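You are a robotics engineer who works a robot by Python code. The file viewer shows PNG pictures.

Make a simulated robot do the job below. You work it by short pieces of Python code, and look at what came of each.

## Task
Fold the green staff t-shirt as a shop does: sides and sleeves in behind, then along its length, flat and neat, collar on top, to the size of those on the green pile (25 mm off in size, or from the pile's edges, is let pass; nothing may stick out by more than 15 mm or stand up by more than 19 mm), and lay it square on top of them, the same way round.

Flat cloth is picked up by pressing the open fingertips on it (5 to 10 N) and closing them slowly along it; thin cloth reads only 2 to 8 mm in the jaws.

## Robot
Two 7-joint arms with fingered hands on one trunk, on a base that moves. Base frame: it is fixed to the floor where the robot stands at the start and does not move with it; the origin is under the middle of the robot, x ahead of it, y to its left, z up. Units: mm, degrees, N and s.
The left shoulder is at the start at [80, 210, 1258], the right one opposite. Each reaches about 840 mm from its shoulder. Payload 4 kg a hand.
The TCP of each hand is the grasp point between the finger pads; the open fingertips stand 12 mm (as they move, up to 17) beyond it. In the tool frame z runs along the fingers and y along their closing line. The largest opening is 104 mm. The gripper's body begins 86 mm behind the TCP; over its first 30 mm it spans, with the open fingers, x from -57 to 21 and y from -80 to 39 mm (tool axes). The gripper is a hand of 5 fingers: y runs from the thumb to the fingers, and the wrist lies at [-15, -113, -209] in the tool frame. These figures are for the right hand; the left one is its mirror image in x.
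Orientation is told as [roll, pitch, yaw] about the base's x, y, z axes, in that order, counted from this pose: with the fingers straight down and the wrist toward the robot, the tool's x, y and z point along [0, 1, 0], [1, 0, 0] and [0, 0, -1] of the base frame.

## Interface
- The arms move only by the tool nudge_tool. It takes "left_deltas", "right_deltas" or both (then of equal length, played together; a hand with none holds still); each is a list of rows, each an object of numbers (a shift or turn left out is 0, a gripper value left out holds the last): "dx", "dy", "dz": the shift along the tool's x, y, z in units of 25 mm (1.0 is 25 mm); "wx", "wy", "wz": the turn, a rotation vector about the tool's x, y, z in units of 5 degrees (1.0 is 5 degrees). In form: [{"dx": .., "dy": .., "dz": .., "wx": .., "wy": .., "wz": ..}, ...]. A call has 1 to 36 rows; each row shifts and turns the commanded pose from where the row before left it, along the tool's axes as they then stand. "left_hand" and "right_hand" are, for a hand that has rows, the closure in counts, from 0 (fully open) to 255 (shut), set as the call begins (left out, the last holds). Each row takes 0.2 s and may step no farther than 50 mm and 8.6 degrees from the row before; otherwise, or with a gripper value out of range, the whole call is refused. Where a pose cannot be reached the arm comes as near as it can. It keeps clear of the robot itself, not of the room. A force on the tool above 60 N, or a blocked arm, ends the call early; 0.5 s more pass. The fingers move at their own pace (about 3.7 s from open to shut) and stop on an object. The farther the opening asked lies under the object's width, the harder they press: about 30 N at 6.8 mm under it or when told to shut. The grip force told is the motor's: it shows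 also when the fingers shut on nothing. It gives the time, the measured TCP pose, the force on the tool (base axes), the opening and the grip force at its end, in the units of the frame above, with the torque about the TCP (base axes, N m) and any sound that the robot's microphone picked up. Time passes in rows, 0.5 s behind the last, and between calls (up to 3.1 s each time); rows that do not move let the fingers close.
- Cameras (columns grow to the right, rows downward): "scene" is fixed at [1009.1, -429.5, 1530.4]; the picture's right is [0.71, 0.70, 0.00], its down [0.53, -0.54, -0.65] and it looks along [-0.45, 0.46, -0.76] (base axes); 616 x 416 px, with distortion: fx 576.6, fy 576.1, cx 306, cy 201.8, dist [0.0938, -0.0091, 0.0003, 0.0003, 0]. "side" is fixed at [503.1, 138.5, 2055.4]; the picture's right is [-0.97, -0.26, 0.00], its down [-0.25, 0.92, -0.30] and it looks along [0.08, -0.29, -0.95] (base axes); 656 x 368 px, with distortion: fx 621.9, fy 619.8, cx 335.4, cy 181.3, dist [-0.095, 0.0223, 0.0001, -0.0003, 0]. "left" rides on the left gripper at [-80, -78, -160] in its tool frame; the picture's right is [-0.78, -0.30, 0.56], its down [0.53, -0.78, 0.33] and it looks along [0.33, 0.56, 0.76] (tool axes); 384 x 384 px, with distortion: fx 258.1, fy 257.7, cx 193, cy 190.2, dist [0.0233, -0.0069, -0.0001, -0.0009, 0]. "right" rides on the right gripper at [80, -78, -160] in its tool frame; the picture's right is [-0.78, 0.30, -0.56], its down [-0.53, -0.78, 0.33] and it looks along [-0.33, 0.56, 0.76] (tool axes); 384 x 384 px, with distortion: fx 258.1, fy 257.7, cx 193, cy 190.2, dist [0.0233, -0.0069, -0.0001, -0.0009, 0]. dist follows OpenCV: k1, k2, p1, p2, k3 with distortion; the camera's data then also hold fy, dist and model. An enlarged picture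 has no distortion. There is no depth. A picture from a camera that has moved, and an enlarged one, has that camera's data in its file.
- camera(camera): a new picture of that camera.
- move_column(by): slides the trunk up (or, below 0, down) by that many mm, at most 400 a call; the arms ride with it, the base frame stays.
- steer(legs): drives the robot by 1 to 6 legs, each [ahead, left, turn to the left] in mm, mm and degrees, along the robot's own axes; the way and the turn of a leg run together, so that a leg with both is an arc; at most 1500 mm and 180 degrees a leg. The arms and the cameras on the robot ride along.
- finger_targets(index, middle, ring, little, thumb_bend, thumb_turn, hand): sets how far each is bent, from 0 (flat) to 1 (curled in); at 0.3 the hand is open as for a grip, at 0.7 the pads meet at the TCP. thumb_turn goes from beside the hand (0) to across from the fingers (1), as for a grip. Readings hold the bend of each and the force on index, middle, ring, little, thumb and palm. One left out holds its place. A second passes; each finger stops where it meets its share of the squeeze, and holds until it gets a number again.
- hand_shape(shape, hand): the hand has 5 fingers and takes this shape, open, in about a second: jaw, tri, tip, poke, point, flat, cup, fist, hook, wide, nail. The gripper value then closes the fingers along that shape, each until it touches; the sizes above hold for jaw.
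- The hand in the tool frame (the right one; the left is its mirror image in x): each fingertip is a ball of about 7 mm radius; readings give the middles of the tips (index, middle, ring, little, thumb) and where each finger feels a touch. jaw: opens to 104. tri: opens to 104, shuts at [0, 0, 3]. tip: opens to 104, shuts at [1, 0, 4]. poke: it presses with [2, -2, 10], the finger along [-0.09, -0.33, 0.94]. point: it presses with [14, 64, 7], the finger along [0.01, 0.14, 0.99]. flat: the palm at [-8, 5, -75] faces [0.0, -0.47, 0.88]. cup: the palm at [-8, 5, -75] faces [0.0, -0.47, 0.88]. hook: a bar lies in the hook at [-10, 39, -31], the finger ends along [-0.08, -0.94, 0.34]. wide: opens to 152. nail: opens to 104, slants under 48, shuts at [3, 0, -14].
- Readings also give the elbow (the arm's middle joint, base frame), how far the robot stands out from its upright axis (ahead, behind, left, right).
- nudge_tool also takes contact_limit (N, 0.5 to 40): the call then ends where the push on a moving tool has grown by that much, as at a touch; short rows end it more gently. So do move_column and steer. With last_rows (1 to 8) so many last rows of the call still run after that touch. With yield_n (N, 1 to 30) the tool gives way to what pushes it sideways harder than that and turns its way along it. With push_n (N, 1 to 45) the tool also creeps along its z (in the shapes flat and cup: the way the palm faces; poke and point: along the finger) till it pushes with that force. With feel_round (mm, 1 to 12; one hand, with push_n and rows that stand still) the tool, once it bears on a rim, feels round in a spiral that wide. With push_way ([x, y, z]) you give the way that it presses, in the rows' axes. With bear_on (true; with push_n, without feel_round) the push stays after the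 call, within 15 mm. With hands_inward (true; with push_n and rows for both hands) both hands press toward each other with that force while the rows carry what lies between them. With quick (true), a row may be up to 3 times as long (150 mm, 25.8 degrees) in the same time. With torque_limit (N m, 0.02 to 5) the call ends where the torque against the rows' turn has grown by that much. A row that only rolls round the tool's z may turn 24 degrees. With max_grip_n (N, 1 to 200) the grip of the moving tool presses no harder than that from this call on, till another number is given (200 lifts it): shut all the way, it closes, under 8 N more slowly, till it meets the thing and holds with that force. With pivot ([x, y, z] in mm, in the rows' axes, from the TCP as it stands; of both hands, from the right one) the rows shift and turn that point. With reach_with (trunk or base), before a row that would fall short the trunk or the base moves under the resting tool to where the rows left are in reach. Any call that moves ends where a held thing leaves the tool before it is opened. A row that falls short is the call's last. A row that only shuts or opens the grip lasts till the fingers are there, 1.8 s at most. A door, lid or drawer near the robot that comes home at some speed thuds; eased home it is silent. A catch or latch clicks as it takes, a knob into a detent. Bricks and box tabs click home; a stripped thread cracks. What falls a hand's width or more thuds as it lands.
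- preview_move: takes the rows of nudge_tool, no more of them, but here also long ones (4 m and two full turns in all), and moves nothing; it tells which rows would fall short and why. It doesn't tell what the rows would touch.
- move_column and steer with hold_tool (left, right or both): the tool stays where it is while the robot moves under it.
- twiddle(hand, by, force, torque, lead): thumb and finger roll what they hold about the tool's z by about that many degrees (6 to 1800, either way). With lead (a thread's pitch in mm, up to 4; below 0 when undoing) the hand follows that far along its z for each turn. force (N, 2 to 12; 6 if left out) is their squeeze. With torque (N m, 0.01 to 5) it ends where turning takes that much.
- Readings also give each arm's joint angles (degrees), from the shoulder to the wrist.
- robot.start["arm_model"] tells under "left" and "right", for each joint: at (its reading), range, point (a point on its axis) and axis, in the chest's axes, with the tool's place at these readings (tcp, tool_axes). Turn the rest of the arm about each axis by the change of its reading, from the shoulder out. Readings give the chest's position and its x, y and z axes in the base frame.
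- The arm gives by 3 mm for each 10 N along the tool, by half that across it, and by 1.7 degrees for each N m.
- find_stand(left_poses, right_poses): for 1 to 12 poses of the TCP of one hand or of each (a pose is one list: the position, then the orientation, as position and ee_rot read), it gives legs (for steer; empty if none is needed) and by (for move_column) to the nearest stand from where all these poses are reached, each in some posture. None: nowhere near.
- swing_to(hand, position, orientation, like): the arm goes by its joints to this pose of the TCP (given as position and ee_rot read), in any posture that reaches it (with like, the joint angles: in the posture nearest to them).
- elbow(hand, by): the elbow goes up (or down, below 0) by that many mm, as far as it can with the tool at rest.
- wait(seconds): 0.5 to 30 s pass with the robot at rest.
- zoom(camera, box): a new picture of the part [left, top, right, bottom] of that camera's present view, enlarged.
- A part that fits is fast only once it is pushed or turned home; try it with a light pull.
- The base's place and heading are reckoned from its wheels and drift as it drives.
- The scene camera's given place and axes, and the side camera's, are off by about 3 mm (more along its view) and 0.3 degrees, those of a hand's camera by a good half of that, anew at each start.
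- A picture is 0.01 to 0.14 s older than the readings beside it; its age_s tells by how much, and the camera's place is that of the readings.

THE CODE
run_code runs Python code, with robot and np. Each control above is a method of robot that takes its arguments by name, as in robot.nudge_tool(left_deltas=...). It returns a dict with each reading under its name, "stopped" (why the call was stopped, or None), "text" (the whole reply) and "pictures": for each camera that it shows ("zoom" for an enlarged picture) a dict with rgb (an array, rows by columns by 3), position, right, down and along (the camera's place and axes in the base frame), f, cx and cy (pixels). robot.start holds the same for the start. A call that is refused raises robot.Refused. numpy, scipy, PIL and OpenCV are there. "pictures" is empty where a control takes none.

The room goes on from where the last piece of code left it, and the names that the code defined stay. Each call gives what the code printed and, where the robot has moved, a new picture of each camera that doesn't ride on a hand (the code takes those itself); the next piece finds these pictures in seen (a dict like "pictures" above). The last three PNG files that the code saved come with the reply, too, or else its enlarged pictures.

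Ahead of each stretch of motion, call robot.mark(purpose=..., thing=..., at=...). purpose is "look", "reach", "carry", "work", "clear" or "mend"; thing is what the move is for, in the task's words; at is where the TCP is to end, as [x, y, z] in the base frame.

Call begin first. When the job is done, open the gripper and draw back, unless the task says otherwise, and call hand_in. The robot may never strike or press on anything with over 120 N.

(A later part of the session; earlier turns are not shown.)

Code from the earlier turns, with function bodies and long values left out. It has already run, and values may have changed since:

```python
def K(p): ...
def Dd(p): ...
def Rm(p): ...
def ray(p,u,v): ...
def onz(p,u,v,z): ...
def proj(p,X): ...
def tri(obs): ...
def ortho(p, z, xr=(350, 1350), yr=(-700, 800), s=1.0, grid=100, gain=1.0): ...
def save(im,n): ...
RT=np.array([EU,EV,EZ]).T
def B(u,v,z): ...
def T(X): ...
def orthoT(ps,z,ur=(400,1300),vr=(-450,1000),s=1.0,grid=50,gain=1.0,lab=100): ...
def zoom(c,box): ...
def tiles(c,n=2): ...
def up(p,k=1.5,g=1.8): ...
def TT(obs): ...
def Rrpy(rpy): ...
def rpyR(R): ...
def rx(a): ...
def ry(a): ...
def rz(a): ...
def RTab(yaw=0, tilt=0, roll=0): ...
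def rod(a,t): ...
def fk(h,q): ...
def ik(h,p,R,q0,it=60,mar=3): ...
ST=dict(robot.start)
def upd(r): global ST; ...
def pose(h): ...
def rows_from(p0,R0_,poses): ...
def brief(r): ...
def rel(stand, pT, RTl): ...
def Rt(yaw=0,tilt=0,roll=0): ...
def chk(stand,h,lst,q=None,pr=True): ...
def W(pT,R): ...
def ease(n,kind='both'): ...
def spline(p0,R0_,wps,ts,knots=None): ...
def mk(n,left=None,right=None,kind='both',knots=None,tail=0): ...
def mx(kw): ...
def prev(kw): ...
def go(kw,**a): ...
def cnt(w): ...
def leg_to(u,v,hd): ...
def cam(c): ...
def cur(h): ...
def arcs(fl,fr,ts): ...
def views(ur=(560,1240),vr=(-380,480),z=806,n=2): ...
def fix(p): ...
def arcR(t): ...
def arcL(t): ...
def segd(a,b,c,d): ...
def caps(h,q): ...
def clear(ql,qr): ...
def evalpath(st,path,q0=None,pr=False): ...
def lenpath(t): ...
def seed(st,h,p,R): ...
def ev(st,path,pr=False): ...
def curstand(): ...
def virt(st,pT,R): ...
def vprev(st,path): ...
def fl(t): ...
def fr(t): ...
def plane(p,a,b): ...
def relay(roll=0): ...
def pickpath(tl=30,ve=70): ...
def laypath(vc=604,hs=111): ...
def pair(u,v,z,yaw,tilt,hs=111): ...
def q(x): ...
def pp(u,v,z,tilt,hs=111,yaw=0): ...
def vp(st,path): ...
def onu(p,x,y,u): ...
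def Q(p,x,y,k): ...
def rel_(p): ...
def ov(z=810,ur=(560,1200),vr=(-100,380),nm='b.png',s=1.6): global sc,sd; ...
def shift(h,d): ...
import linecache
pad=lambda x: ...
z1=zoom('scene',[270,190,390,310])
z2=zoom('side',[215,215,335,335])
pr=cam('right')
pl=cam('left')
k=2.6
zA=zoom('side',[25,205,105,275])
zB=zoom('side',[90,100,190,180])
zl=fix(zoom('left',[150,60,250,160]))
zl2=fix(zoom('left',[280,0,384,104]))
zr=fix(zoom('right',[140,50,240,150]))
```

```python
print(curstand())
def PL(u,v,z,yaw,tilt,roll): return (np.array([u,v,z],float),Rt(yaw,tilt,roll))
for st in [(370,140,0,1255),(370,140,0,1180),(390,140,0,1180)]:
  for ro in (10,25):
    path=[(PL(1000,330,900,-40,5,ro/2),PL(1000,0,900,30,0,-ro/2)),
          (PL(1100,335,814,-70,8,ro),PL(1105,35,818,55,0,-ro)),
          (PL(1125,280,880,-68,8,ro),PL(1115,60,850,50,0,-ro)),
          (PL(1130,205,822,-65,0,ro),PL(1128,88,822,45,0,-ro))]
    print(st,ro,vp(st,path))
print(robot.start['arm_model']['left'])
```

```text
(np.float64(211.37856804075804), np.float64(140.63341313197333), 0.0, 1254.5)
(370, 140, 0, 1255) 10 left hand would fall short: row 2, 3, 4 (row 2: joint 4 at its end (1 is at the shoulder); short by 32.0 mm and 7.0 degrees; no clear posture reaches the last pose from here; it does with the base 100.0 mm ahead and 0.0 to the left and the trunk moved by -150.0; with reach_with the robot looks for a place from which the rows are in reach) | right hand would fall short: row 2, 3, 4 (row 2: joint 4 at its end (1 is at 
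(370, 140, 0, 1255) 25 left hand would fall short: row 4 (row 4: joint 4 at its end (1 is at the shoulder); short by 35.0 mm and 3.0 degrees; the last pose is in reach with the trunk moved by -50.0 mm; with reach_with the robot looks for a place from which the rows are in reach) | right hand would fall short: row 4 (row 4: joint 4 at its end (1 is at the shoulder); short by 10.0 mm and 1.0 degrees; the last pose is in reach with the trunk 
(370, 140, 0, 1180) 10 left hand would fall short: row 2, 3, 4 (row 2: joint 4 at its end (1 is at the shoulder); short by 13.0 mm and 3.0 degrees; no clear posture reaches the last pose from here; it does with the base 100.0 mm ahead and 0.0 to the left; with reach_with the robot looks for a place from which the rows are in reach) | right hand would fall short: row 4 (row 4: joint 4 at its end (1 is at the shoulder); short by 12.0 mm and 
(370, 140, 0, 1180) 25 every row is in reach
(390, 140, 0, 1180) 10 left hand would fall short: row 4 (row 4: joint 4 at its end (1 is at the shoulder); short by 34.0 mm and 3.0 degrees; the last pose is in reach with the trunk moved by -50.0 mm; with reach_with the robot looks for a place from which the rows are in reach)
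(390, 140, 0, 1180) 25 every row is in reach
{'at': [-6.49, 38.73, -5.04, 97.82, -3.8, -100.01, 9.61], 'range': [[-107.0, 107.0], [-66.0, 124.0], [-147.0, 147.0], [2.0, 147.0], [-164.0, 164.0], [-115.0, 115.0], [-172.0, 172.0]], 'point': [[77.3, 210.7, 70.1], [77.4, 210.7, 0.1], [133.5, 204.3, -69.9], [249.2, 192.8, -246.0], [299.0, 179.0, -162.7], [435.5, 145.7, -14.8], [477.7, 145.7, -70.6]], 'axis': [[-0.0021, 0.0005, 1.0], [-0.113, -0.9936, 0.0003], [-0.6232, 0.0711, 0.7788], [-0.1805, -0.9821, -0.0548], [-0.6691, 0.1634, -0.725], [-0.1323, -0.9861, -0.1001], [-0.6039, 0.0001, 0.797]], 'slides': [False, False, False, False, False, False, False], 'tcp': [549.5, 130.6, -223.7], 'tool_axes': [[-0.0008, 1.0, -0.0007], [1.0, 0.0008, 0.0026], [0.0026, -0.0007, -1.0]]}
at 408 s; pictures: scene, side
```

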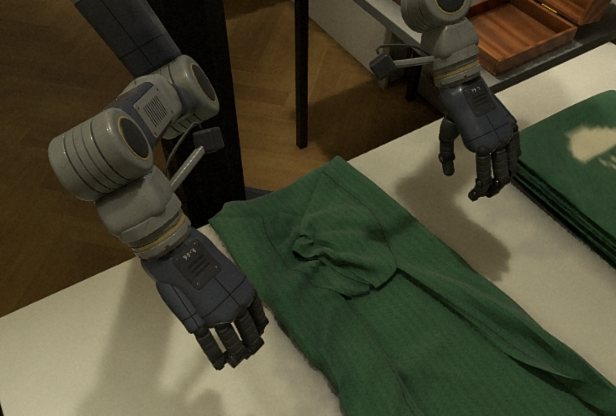

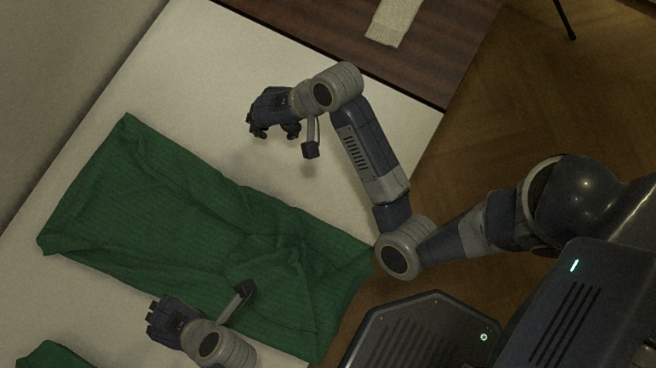

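```python
ks=sorted([k for k in linecache.cache if k.startswith('code')],key=lambda s:int(s[4:]))
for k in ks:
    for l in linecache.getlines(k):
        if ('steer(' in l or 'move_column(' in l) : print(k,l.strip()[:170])
s1=zoom('scene',[100,0,330,230]); s2=zoom('side',[330,140,656,368])
save(up(s1,1.6,3.5),'a.png'); save(up(s2,1.6,3),'b.png')
```

```text
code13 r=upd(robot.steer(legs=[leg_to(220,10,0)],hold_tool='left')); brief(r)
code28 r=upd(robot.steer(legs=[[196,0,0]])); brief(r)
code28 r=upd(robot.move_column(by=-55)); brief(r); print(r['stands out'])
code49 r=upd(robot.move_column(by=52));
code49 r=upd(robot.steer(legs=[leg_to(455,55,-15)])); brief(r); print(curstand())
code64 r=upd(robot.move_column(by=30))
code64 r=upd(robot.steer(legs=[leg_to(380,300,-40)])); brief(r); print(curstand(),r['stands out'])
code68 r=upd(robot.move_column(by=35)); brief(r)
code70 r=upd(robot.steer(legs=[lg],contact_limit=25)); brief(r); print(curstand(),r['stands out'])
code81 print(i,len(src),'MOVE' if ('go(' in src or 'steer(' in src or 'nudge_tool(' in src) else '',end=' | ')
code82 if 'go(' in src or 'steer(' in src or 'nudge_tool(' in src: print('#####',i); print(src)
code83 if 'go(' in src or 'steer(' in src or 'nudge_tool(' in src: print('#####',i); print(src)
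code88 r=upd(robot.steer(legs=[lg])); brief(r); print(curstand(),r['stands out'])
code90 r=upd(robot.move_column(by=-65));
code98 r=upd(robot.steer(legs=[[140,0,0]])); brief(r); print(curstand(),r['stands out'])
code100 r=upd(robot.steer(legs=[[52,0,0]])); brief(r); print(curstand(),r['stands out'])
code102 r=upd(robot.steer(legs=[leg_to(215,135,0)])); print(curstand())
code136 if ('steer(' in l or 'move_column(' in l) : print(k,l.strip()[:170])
at 408 s; pictures: a.png, b.png
```

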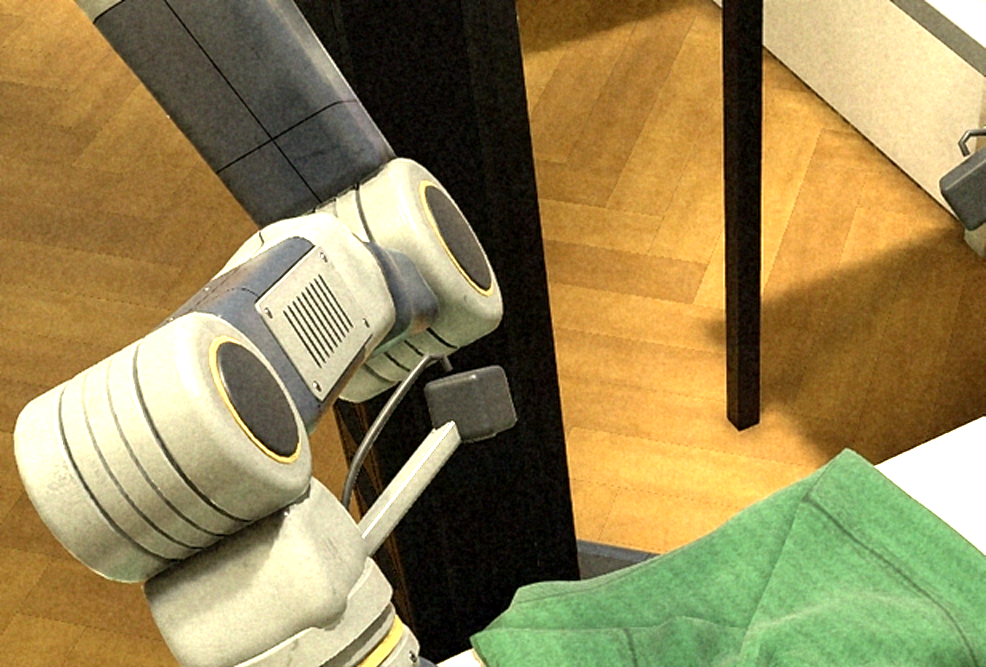

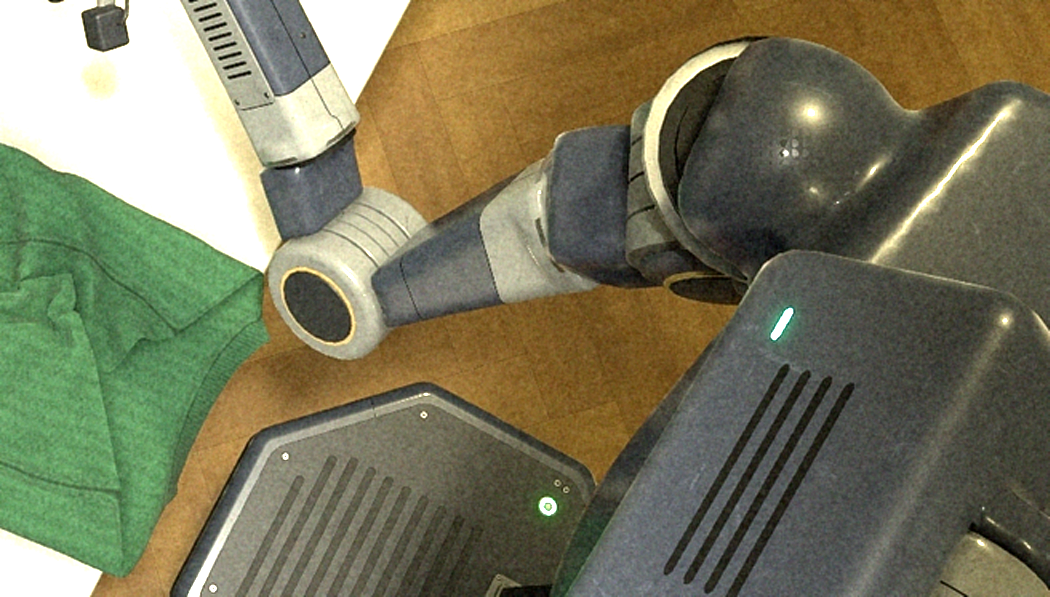

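```python
for st in [(420,150,0,1255),(420,150,0,1200),(435,150,0,1255)]:
  for ro in (10,18):
    path=[(PL(1000,330,900,-40,5,ro/2),PL(1000,0,900,30,0,-ro/2)),
          (PL(1100,335,814,-70,8,ro),PL(1105,35,818,55,0,-ro)),
          (PL(1125,280,880,-68,8,ro),PL(1115,60,850,50,0,-ro)),
          (PL(1130,205,822,-65,0,ro),PL(1128,88,822,45,0,-ro)),
          (PL(1150,180,822,-60,0,ro),PL(1145,105,822,45,0,-ro))]
    print(st,ro,vp(st,path))
```

```text
(420, 150, 0, 1255) 10 left hand would fall short: row 4, 5 (row 4: joint 4 at its end (1 is at the shoulder); short by 13.0 mm and 1.0 degrees; the last pose is in reach with the trunk moved by -100.0 mm; with reach_with the robot looks for a place from which the rows are in reach)
(420, 150, 0, 1255) 18 every row is in reach
(420, 150, 0, 1200) 10 left hand would fall short: row 5 (row 5: joint 4 at its end (1 is at the shoulder); short by 5.0 mm and 1.0 degrees; the last pose is in reach with the trunk moved by -50.0 mm; with reach_with the robot looks for a place from which the rows are in reach)
(420, 150, 0, 1200) 18 every row is in reach
(435, 150, 0, 1255) 10 left hand would fall short: row 5 (row 5: joint 4 at its end (1 is at the shoulder); short by 12.0 mm and 2.0 degrees; the last pose is in reach with the trunk moved by -50.0 mm; with reach_with the robot looks for a place from which the rows are in reach)
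(435, 150, 0, 1255) 18 every row is in reach
at 408 s; pictures: scene, side
```

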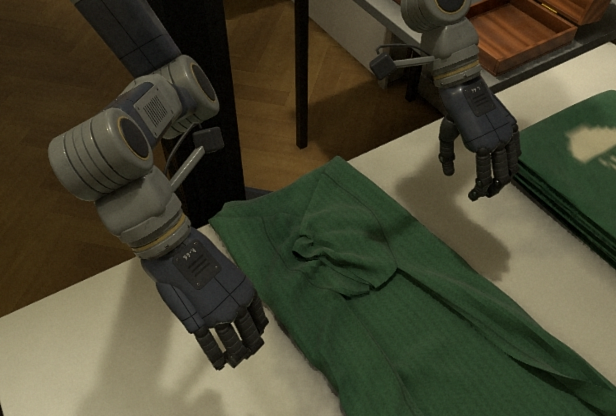

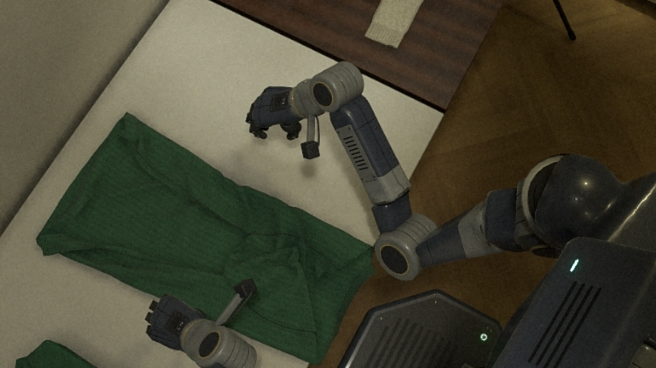

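```python
robot.mark(purpose='reach',thing='hem corners of the side flaps of the green t-shirt',at=W((1100,335,814),Rt(-70,8,18))[0].tolist())
r=upd(robot.steer(legs=[[212,0,0]])); brief(r); print(curstand(),r['stands out'])
kw=mk(14,left=[W((1060,325,905),Rt(-45,6,12)),W((1097,336,862),Rt(-70,8,18))],right=[W((1060,-15,910),Rt(42,0,-10)),W((1098,30,868),Rt(58,0,-14))])
rp=prev(kw)
if 'every row is in reach' in rp['text']:
    r=go(kw,left_hand=cnt(32),right_hand=cnt(32))
    pl=cam('left'); pr=cam('right')
    save(np.hstack([up(pl,2,1.6),up(pr,2,1.6)]),'c.png')
    save(np.hstack([orthoT([fix(pl)],800,ur=(1000,1260),vr=(100,450),s=2.2,gain=1.5,grid=20,lab=40),orthoT([fix(pr)],800,ur=(1000,1260),vr=(-100,250),s=2.2,gain=1.5,grid=20,lab=40)]),'a.png')
```

```text
stopped None t 410.1 base [448.3, 36.2, -13.9] chest [458.1, 36.3, 1254.5]
left T [959.6 294.5 939.7] rpyT [ 0.2 -4.7 -0. ] F [0.1 0.3 0.4] w 39.5 g 0.1 ff [0.0, 0.0, 0.1, 0.0, 0.0, 0.0] q [39.1, 95.0, -120.0, 104.6, 36.8, -52.0, 94.8] elb [ 735.  552. 1291.]
right T [990.6 -84.  945.8] rpyT [-0.2 -0.1 20. ] F [-2.3  0.1  0.5] w 36.9 g 0.1 ff [0.0, 0.0, 0.0, 0.0, 0.1, 0.1] q [-21.1, 37.3, 44.8, 91.1, -0.5, -90.5, -44.3] elb [ 666.    6. 1007.]
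(np.float64(420.21797206504857), np.float64(135.5991975248345), -0.3000000000000007, 1254.5) [620.0, 270.0, 490.0, 330.0]
left_deltas 14 max mm 17.1 max deg 6.9
right_deltas 14 max mm 17.8 max deg 3.9
every row is in reach
left fingertips at the last pose, as now bent (base frame): [[1152.0, 44.0, 861.0], [1168.0, 47.0, 866.0], [1183.0, 50.0, 875.0], [1193.0, 51.0, 891.0], [1151.0, 99.0, 856.0]]
right fingertips at the last pose, as now bent (base frame): [[1097.0, -206.0, 863.0], [1108.0, -218.0, 867.0], [1119.0, -227.0, 875.0], [1129.0, -236.0, 890.0], [1064.0, -245.0, 865.0]]
stopped None t 414.1 base [448.3, 36.2, -13.9] chest [458.8, 36.4, 1253.9]
left T [1104.5  339.7  862.8] rpyT [ 18.1  -8.1 -70. ] F [0.1 1.  0.7] w 30.8 g 0.0 ff [0.1, 0.1, 0.0, 0.1, 0.0, 0.0] q [28.4, 83.2, -135.5, 44.0, 7.5, 33.2, 62.6] elb [ 772.  506. 1233.]
right T [1105.5   34.2  868.1] rpyT [-13.8   0.2  58.1] F [-0.9 -0.8  2.5] w 31.9 g 0.1 ff [0.0, 0.0, 0.1, 0.1, 0.0, 0.1] q [-16.7, 49.3, 32.9, 48.4, 6.3, -67.1, -76.0] elb [ 716.    4. 1046.]
at 414 s; pictures: scene, side, c.png, a.png
```

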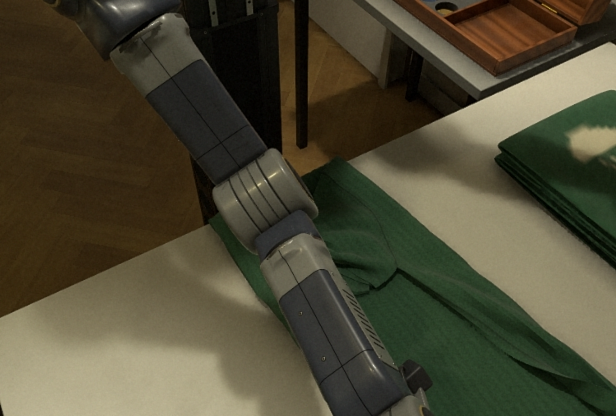

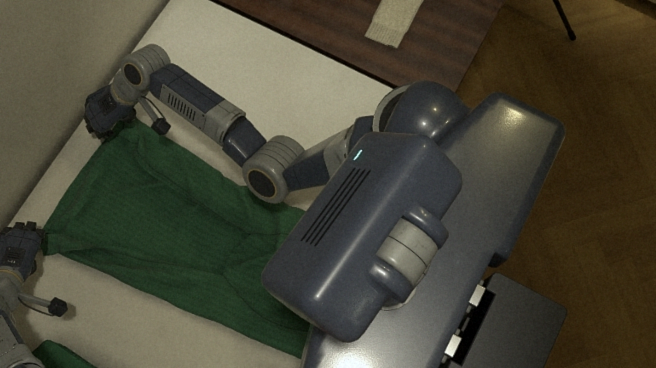

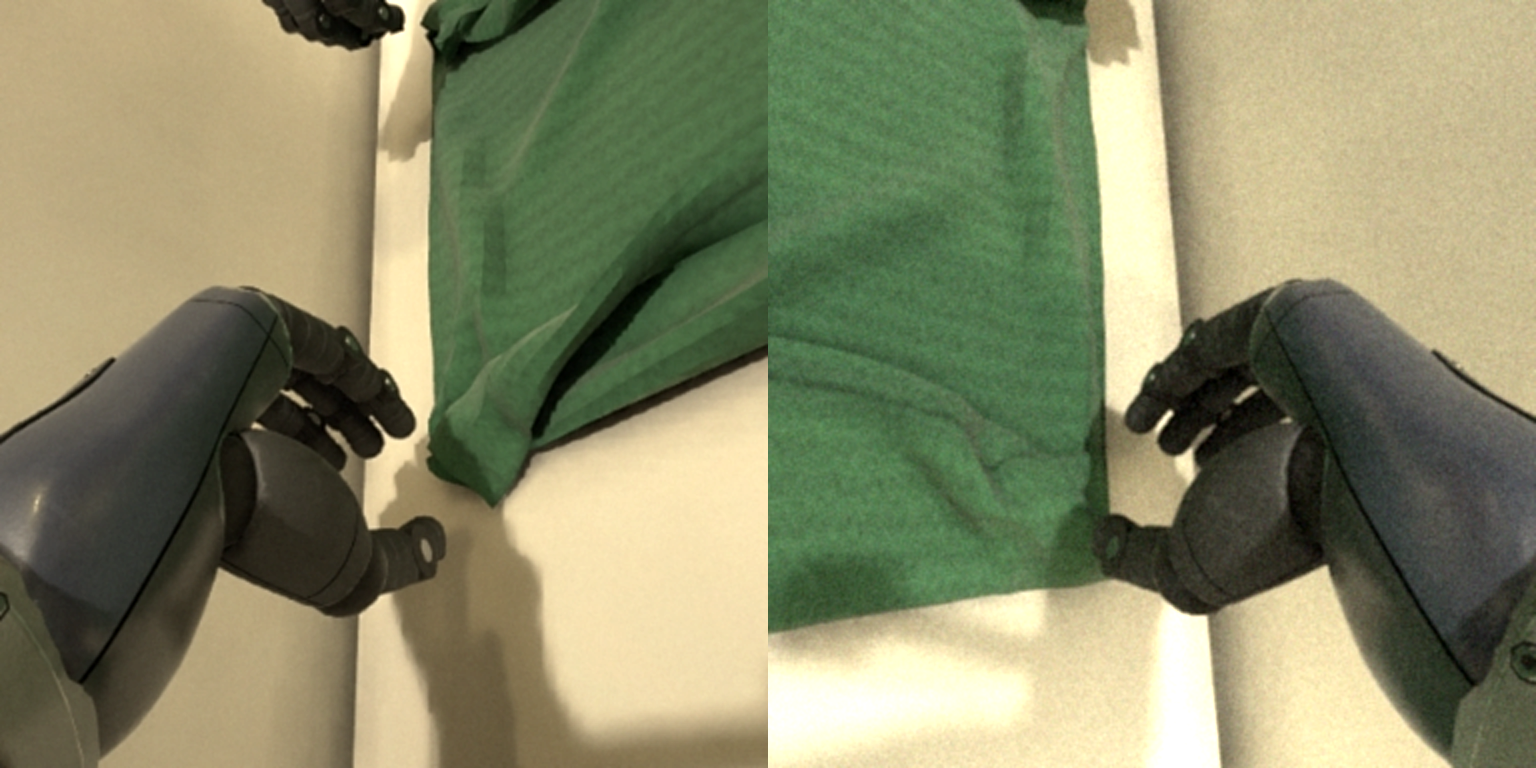

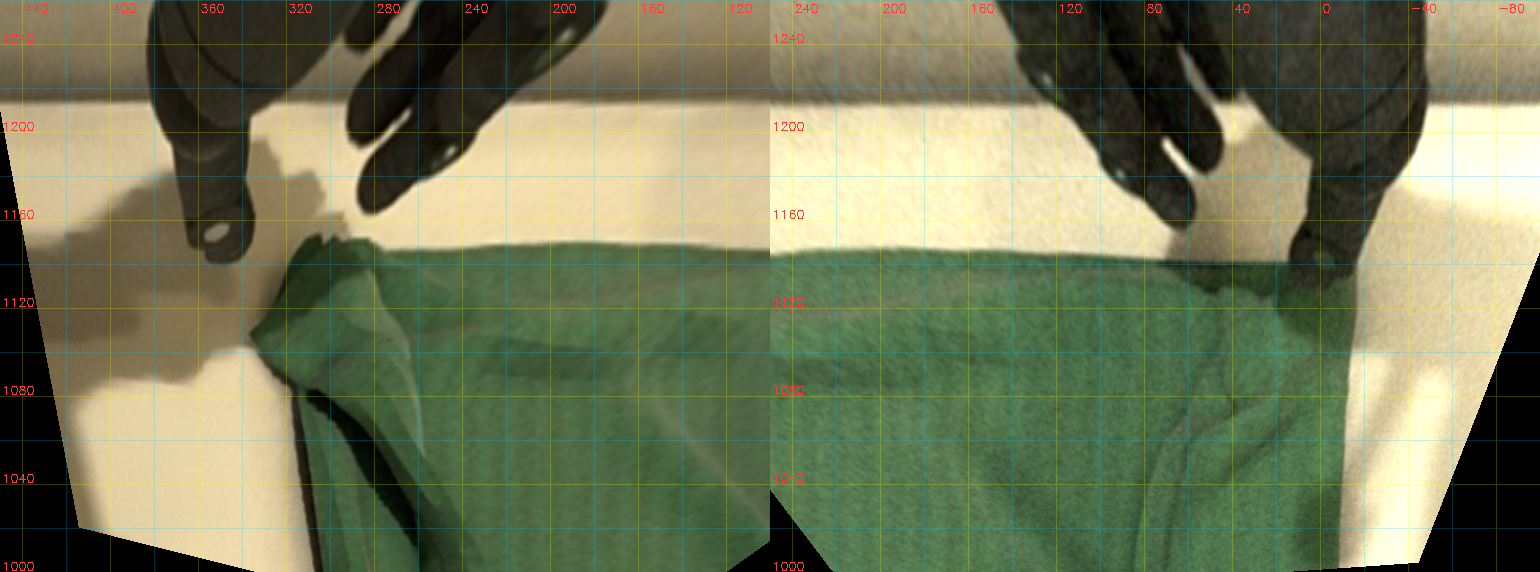

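```python
OFF=np.array([11,5,0.])
zl=fix(zoom('left',[195,150,315,270])); zr=fix(zoom('right',[60,180,190,310])); zl2=fix(zoom('left',[195,0,275,60]))
save(np.hstack([up(zl,2,1.8),up(zr,2,1.8)]),'a.png'); save(up(zl2,2,2),'b.png')
save(np.hstack([orthoT([zl],806,ur=(1000,1170),vr=(200,370),s=4.5,gain=1.8,grid=20,lab=20),orthoT([zr],806,ur=(1000,1170),vr=(-40,130),s=4.5,gain=1.8,grid=20,lab=20)]),'c.png')
```

```text
at 414 s; pictures: a.png, b.png, c.png
```

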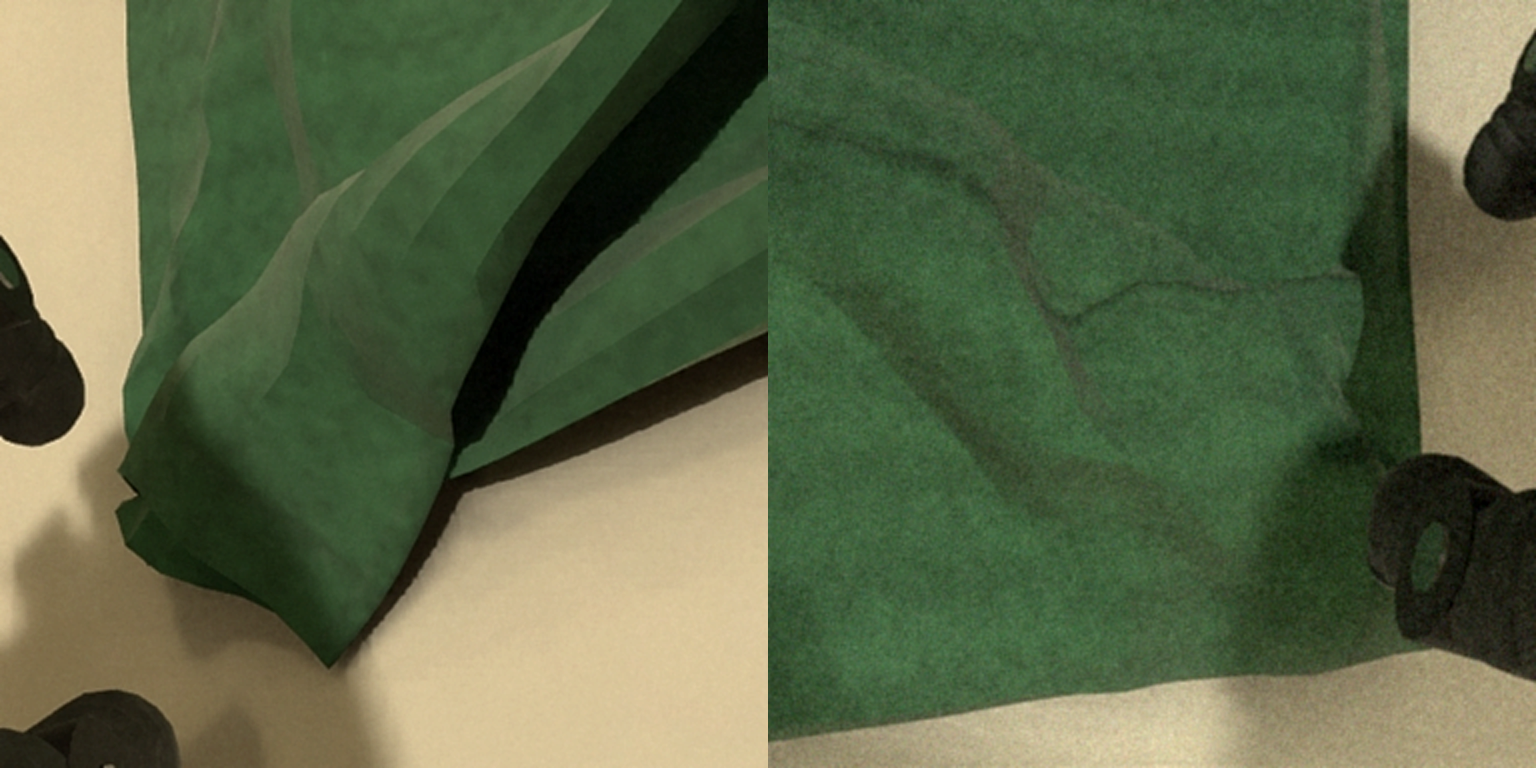

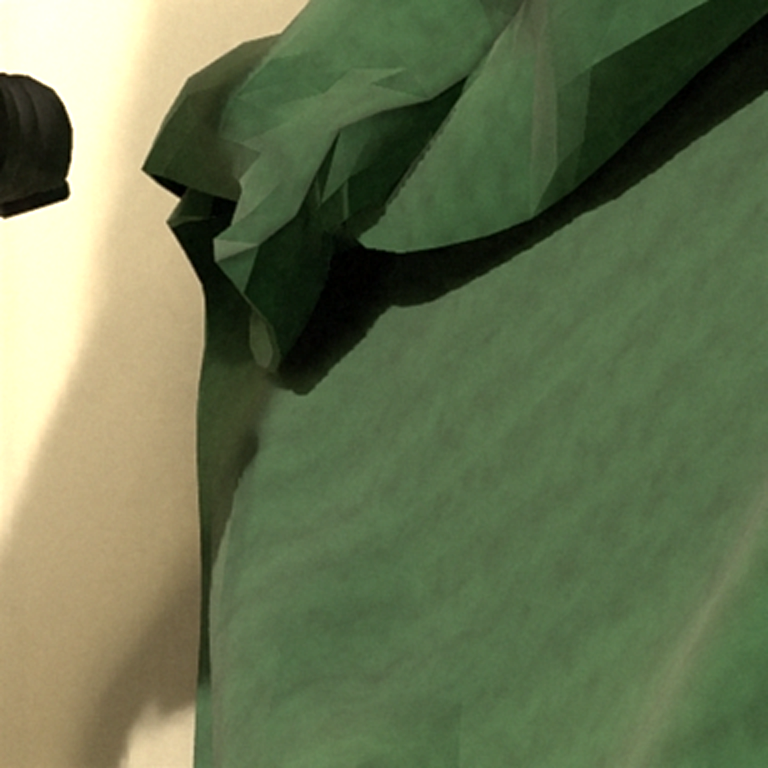

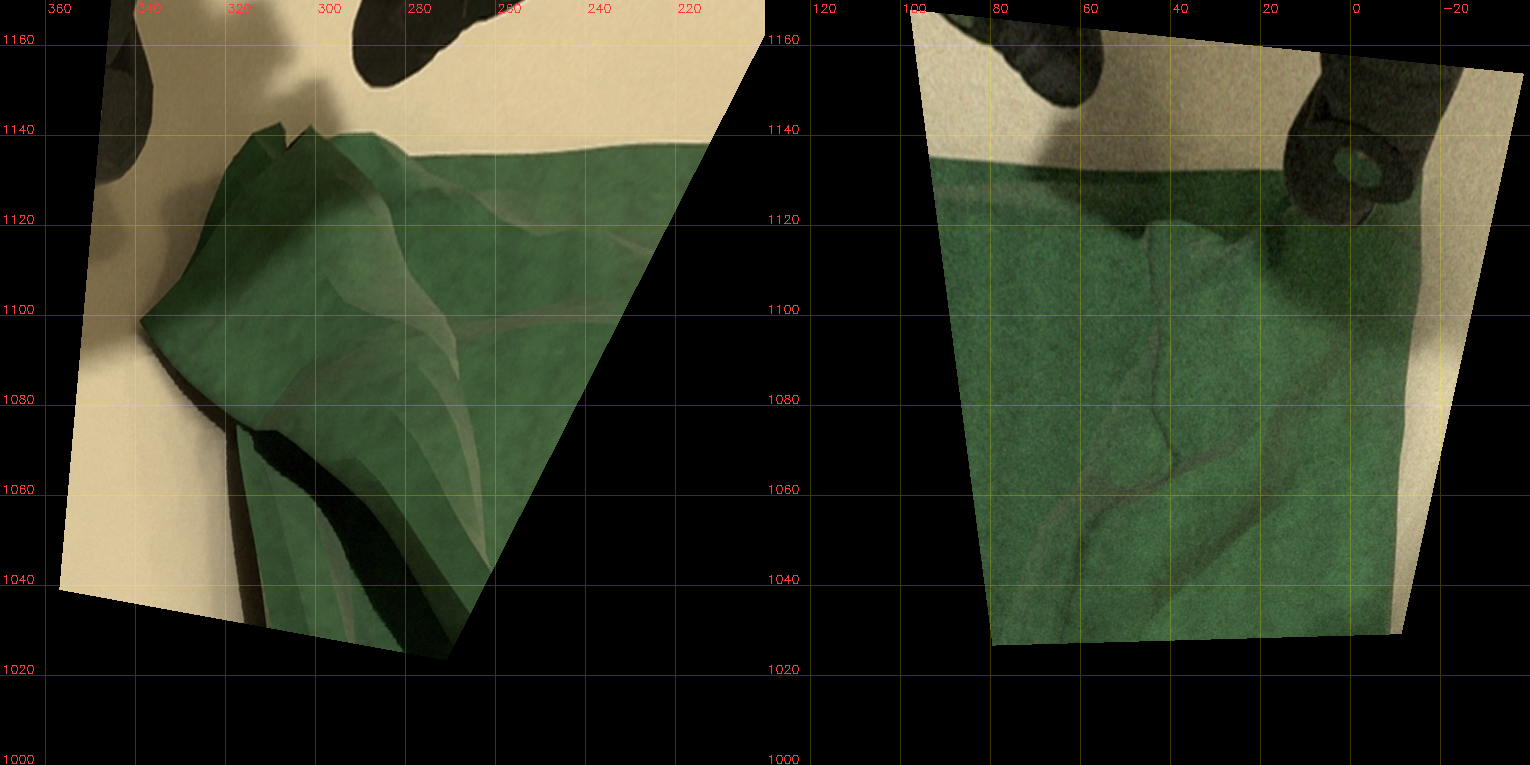

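```python
def pxT(p,u,v,z):
    q=proj(p,(RT@np.array([u,v,z],float))[None])[0]; return (p,q[0],q[1])
def orth(p,x,y,ur,vr,s,z): return pxT(p,ur[1]-y/s,vr[1]-x/s,z)
sB=lambda x,y: orth(zB,x-765,y,(1000,1170),(-40,130),4.5,806)
sA=lambda x,y: orth(zA,x,y,(1000,1170),(200,370),4.5,806)
print('Ltip',TT([sA(146,314),Q(zl,331,666,2)]))
print('L z1',TT([sA(281,157),Q(zl,120,470,2)]))
print('R top corner',TT([sB(1178,250),Q(zr,1358-768,275,2),Q(zl2,215,245,2)]))
print('R top corner2',TT([sB(1178,250),Q(zl2,215,245,2)]))
print('R low corner',TT([sB(1168,262),Q(zr,1342-768,268,2),Q(zl2,278,370,2)]))
print('R hemfold',TT([sB(1352,183),Q(zl2,143,169,2)]))
print('R crease corner',TT([sB(1424,177),Q(zl2,168,222,2)]))
print('R seam kink',TT([sB(1190,458),Q(zr,1070-768,320,2)]))
print('R seam kink2',TT([sB(1135,503),Q(zr,985-768,190,2)]))
print('R lower layer join',TT([sB(1183,345),Q(zr,1235-768,288,2),Q(zl2,360,242,2)]))
zB2=zoom('side',[105,105,165,150]); save(up(zB2,1.5,3),'a.png')
save(up(fix(zoom('left',[200,0,264,64])),3,3),'b.png')
```

```text
Ltip (array([1102.5,  337.8,  801.4]), [0.1, 0.1])
L z1 (array([1128.6,  306.7,  817.4]), [0.3, 0.3])
R top corner (array([1102. ,   42.4,  829. ]), [0.4, 0.5, 0.2])
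R top corner2 (array([1102.3,   42.1,  829. ]), [0.0, 0.0])
R low corner (array([1109.6,   43.5,  812.3]), [2.4, 2.6, 1.2])
R hemfold (array([1117.9,    4. ,  827.8]), [0.4, 0.4])
R crease corner (array([1129.4,  -15.1,  811.6]), [1.6, 1.6])
R seam kink (array([1061.7,   37.8,  818. ]), [0.6, 0.6])
R seam kink2 (array([1043.3,   52.4,  833.3]), [1.6, 1.6])
R lower layer join (array([1090.2,   40.5,  813.5]), [2.3, 1.8, 0.7])
at 414 s; pictures: a.png, b.png
```

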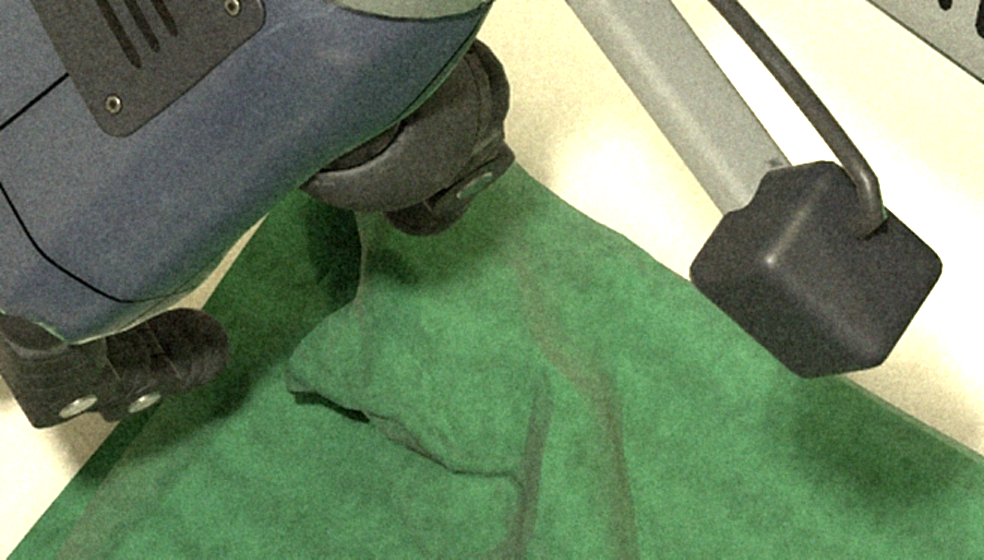

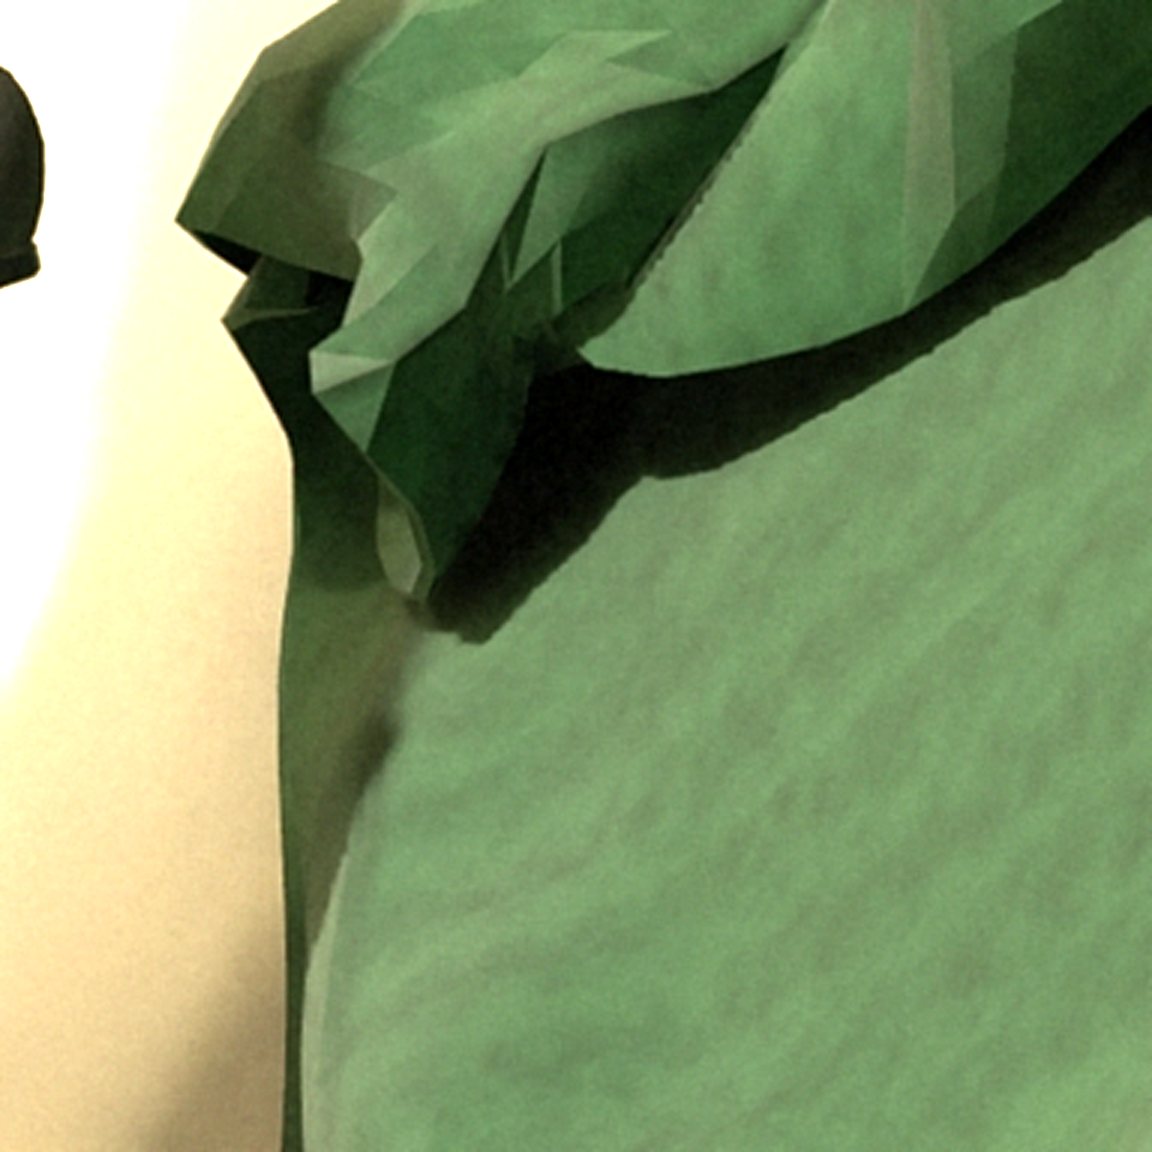

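```python
RL=Rt(-70,11,18); RR=Rt(64,0,-14)
kw=mk(9,left=[W((1098.5,338,832),RL),W((1098.5,337,813.2),RL)],right=[W((1098,40,842),RR),W((1098,40,821),RR)],tail=2)
r=go(kw,contact_limit=12)
zl=fix(zoom('left',[150,150,290,290])); zr=fix(zoom('right',[94,160,234,300])); zl2=fix(zoom('left',[200,0,290,90]))
save(np.hstack([up(zl,2,2.2),up(zr,2,2.2)]),'a.png'); save(up(zl2,2,2),'b.png')
```

```text
stopped None t 417.2 base [448.3, 36.2, -13.9] chest [457.1, 36.5, 1254.5]
left T [1109.6  343.   817.2] rpyT [ 17.9 -10.7 -69.9] F [-0.5  1.5 10. ] w 30.8 g 0.0 ff [0.0, 0.0, 0.0, 0.1, 8.5, 0.0] q [26.7, 71.5, -126.2, 30.0, 0.3, 39.0, 59.5] elb [ 765.  495. 1171.]
right T [1108.6   44.5  821.3] rpyT [-14.2   0.   63.8] F [-1.1 -0.7  1.7] w 31.9 g 0.0 ff [0.0, 0.0, 0.0, 0.0, 0.1, 0.0] q [-13.5, 50.8, 32.4, 35.5, 9.8, -59.8, -85.4] elb [ 725.   -7. 1052.]
at 417 s; pictures: scene, side, a.png, b.png
```

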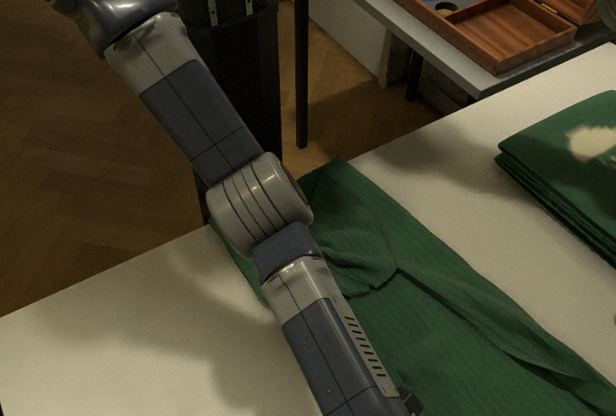

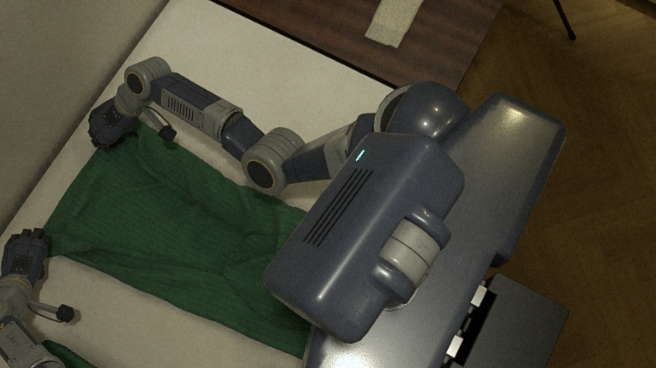

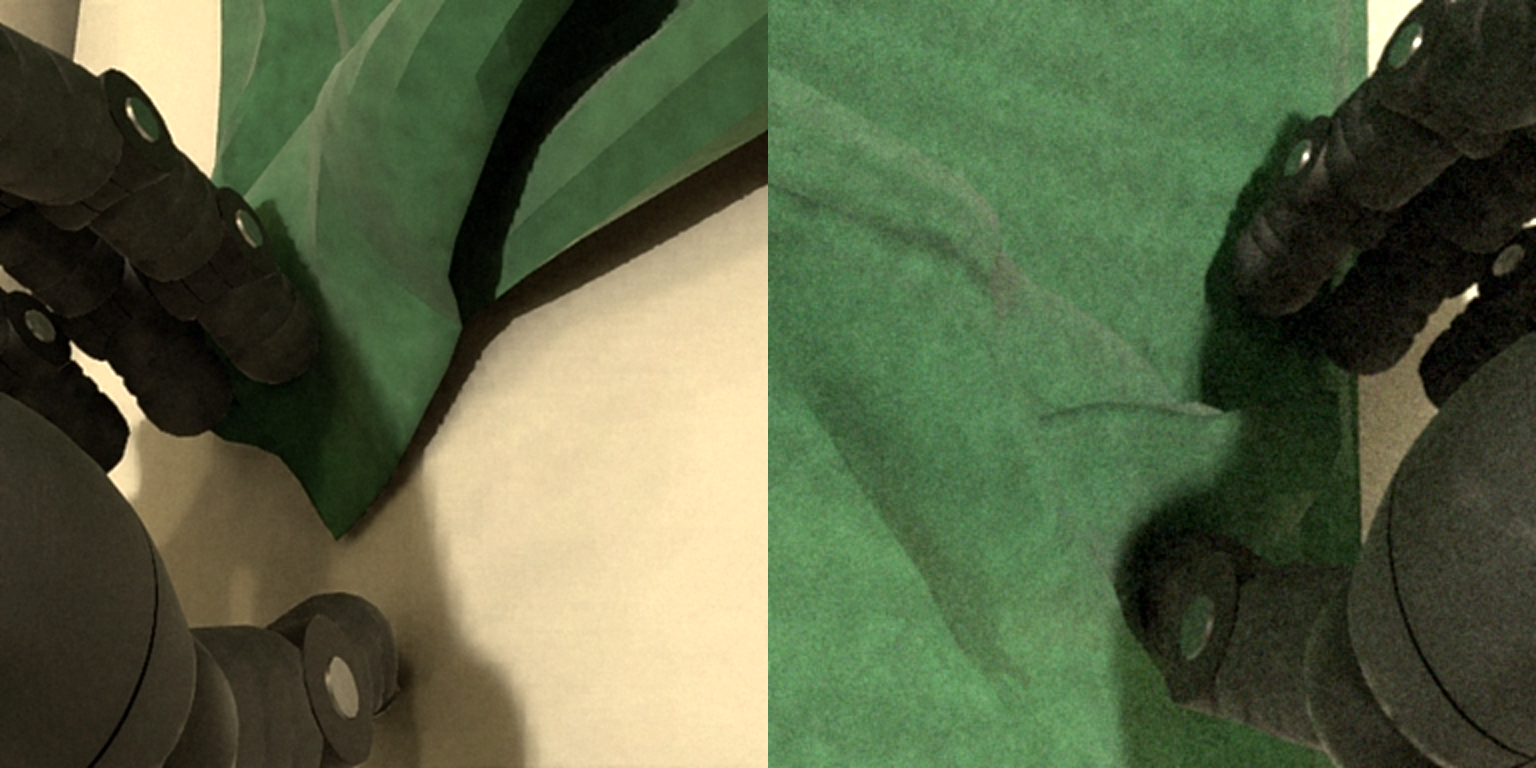

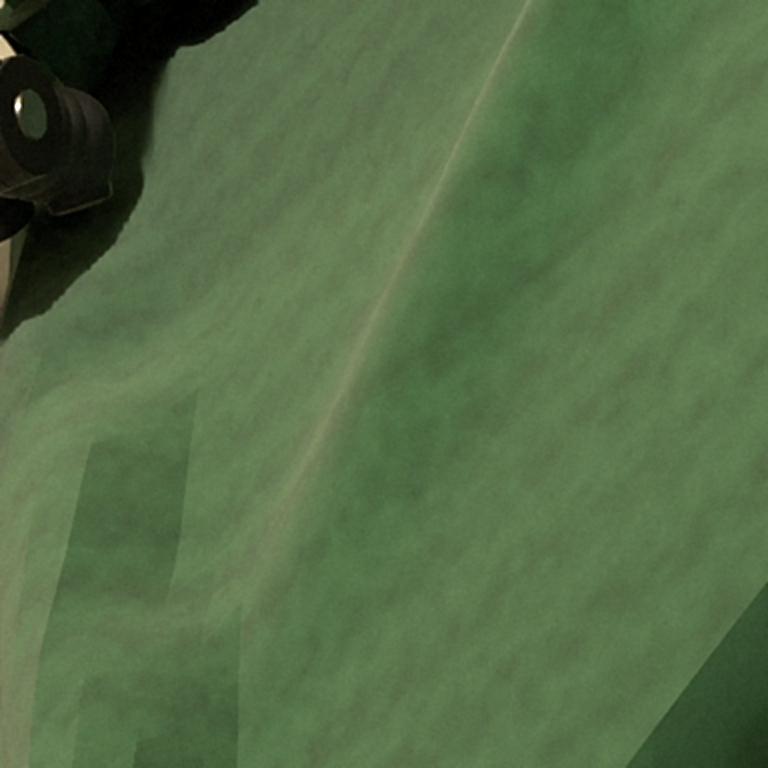

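```python
kw=mk(8,left=[shift('left',(5,-15,-2.5))],right=[shift('right',(-5,-11,1.5))],kind='lin',tail=3)
r=go(kw,left_hand=255,right_hand=255)
zl=fix(zoom('left',[150,150,290,290])); zr=fix(zoom('right',[94,160,234,300]))
save(np.hstack([up(zl,2,2.2),up(zr,2,2.2)]),'a.png')
robot.mark(purpose='work',thing='side flaps of the green t-shirt',at=W((1130,205,822),Rt(-65,0,18))[0].tolist())
kw=mk(6,left=[W((1106,316,850),RL)],right=[W((1099,40,846),RR)])
r=go(kw)
zl=fix(zoom('left',[130,100,384,354])); zr=fix(zoom('right',[0,100,254,354]))
save(np.hstack([up(zl,2,2.0),up(zr,2,2.0)]),'b.png')
```

```text
stopped None t 419.9 base [448.3, 36.2, -13.9] chest [457.9, 36.3, 1254.4]
left T [1115.2  327.1  814.2] rpyT [ 17.9 -11.2 -69.9] F [2.2 0.7 7.6] w 0.0 g 30.0 ff [0.0, 0.1, 0.0, 0.0, 0.1, 0.0] q [24.3, 70.6, -125.4, 28.1, 0.6, 38.7, 59.9] elb [ 769.  483. 1166.]
right T [1104.2   33.5  822.8] rpyT [-14.2   0.1  63.8] F [1.2 0.2 0.1] w 0.0 g 30.9 ff [0.0, 0.0, 0.0, 0.0, 0.1, 0.0] q [-13.2, 49.4, 32.5, 38.4, 10.4, -61.8, -86.1] elb [ 721.   -9. 1047.]
stopped None t 422.3 base [448.3, 36.2, -13.9] chest [458.9, 36.3, 1254.4]
left T [1116.   321.6  846. ] rpyT [ 18.1 -10.7 -70. ] F [-0.5 -0.  -0.7] w 0.0 g 3.1 ff [0.1, 0.0, 0.0, 0.1, 0.1, 0.0] q [26.7, 76.4, -126.9, 36.9, -0.7, 35.0, 63.8] elb [ 770.  498. 1195.]
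right T [1110.3   45.5  846. ] rpyT [-14.2  -0.3  64.3] F [-1.  -0.2  0.1] w 0.0 g 30.1 ff [0.0, 0.0, 0.0, 0.1, 0.1, 0.0] q [-14.2, 51.0, 31.8, 40.0, 9.9, -64.2, -83.9] elb [ 725.   -4. 1053.]
at 422 s; pictures: scene, side, a.png, b.png
```

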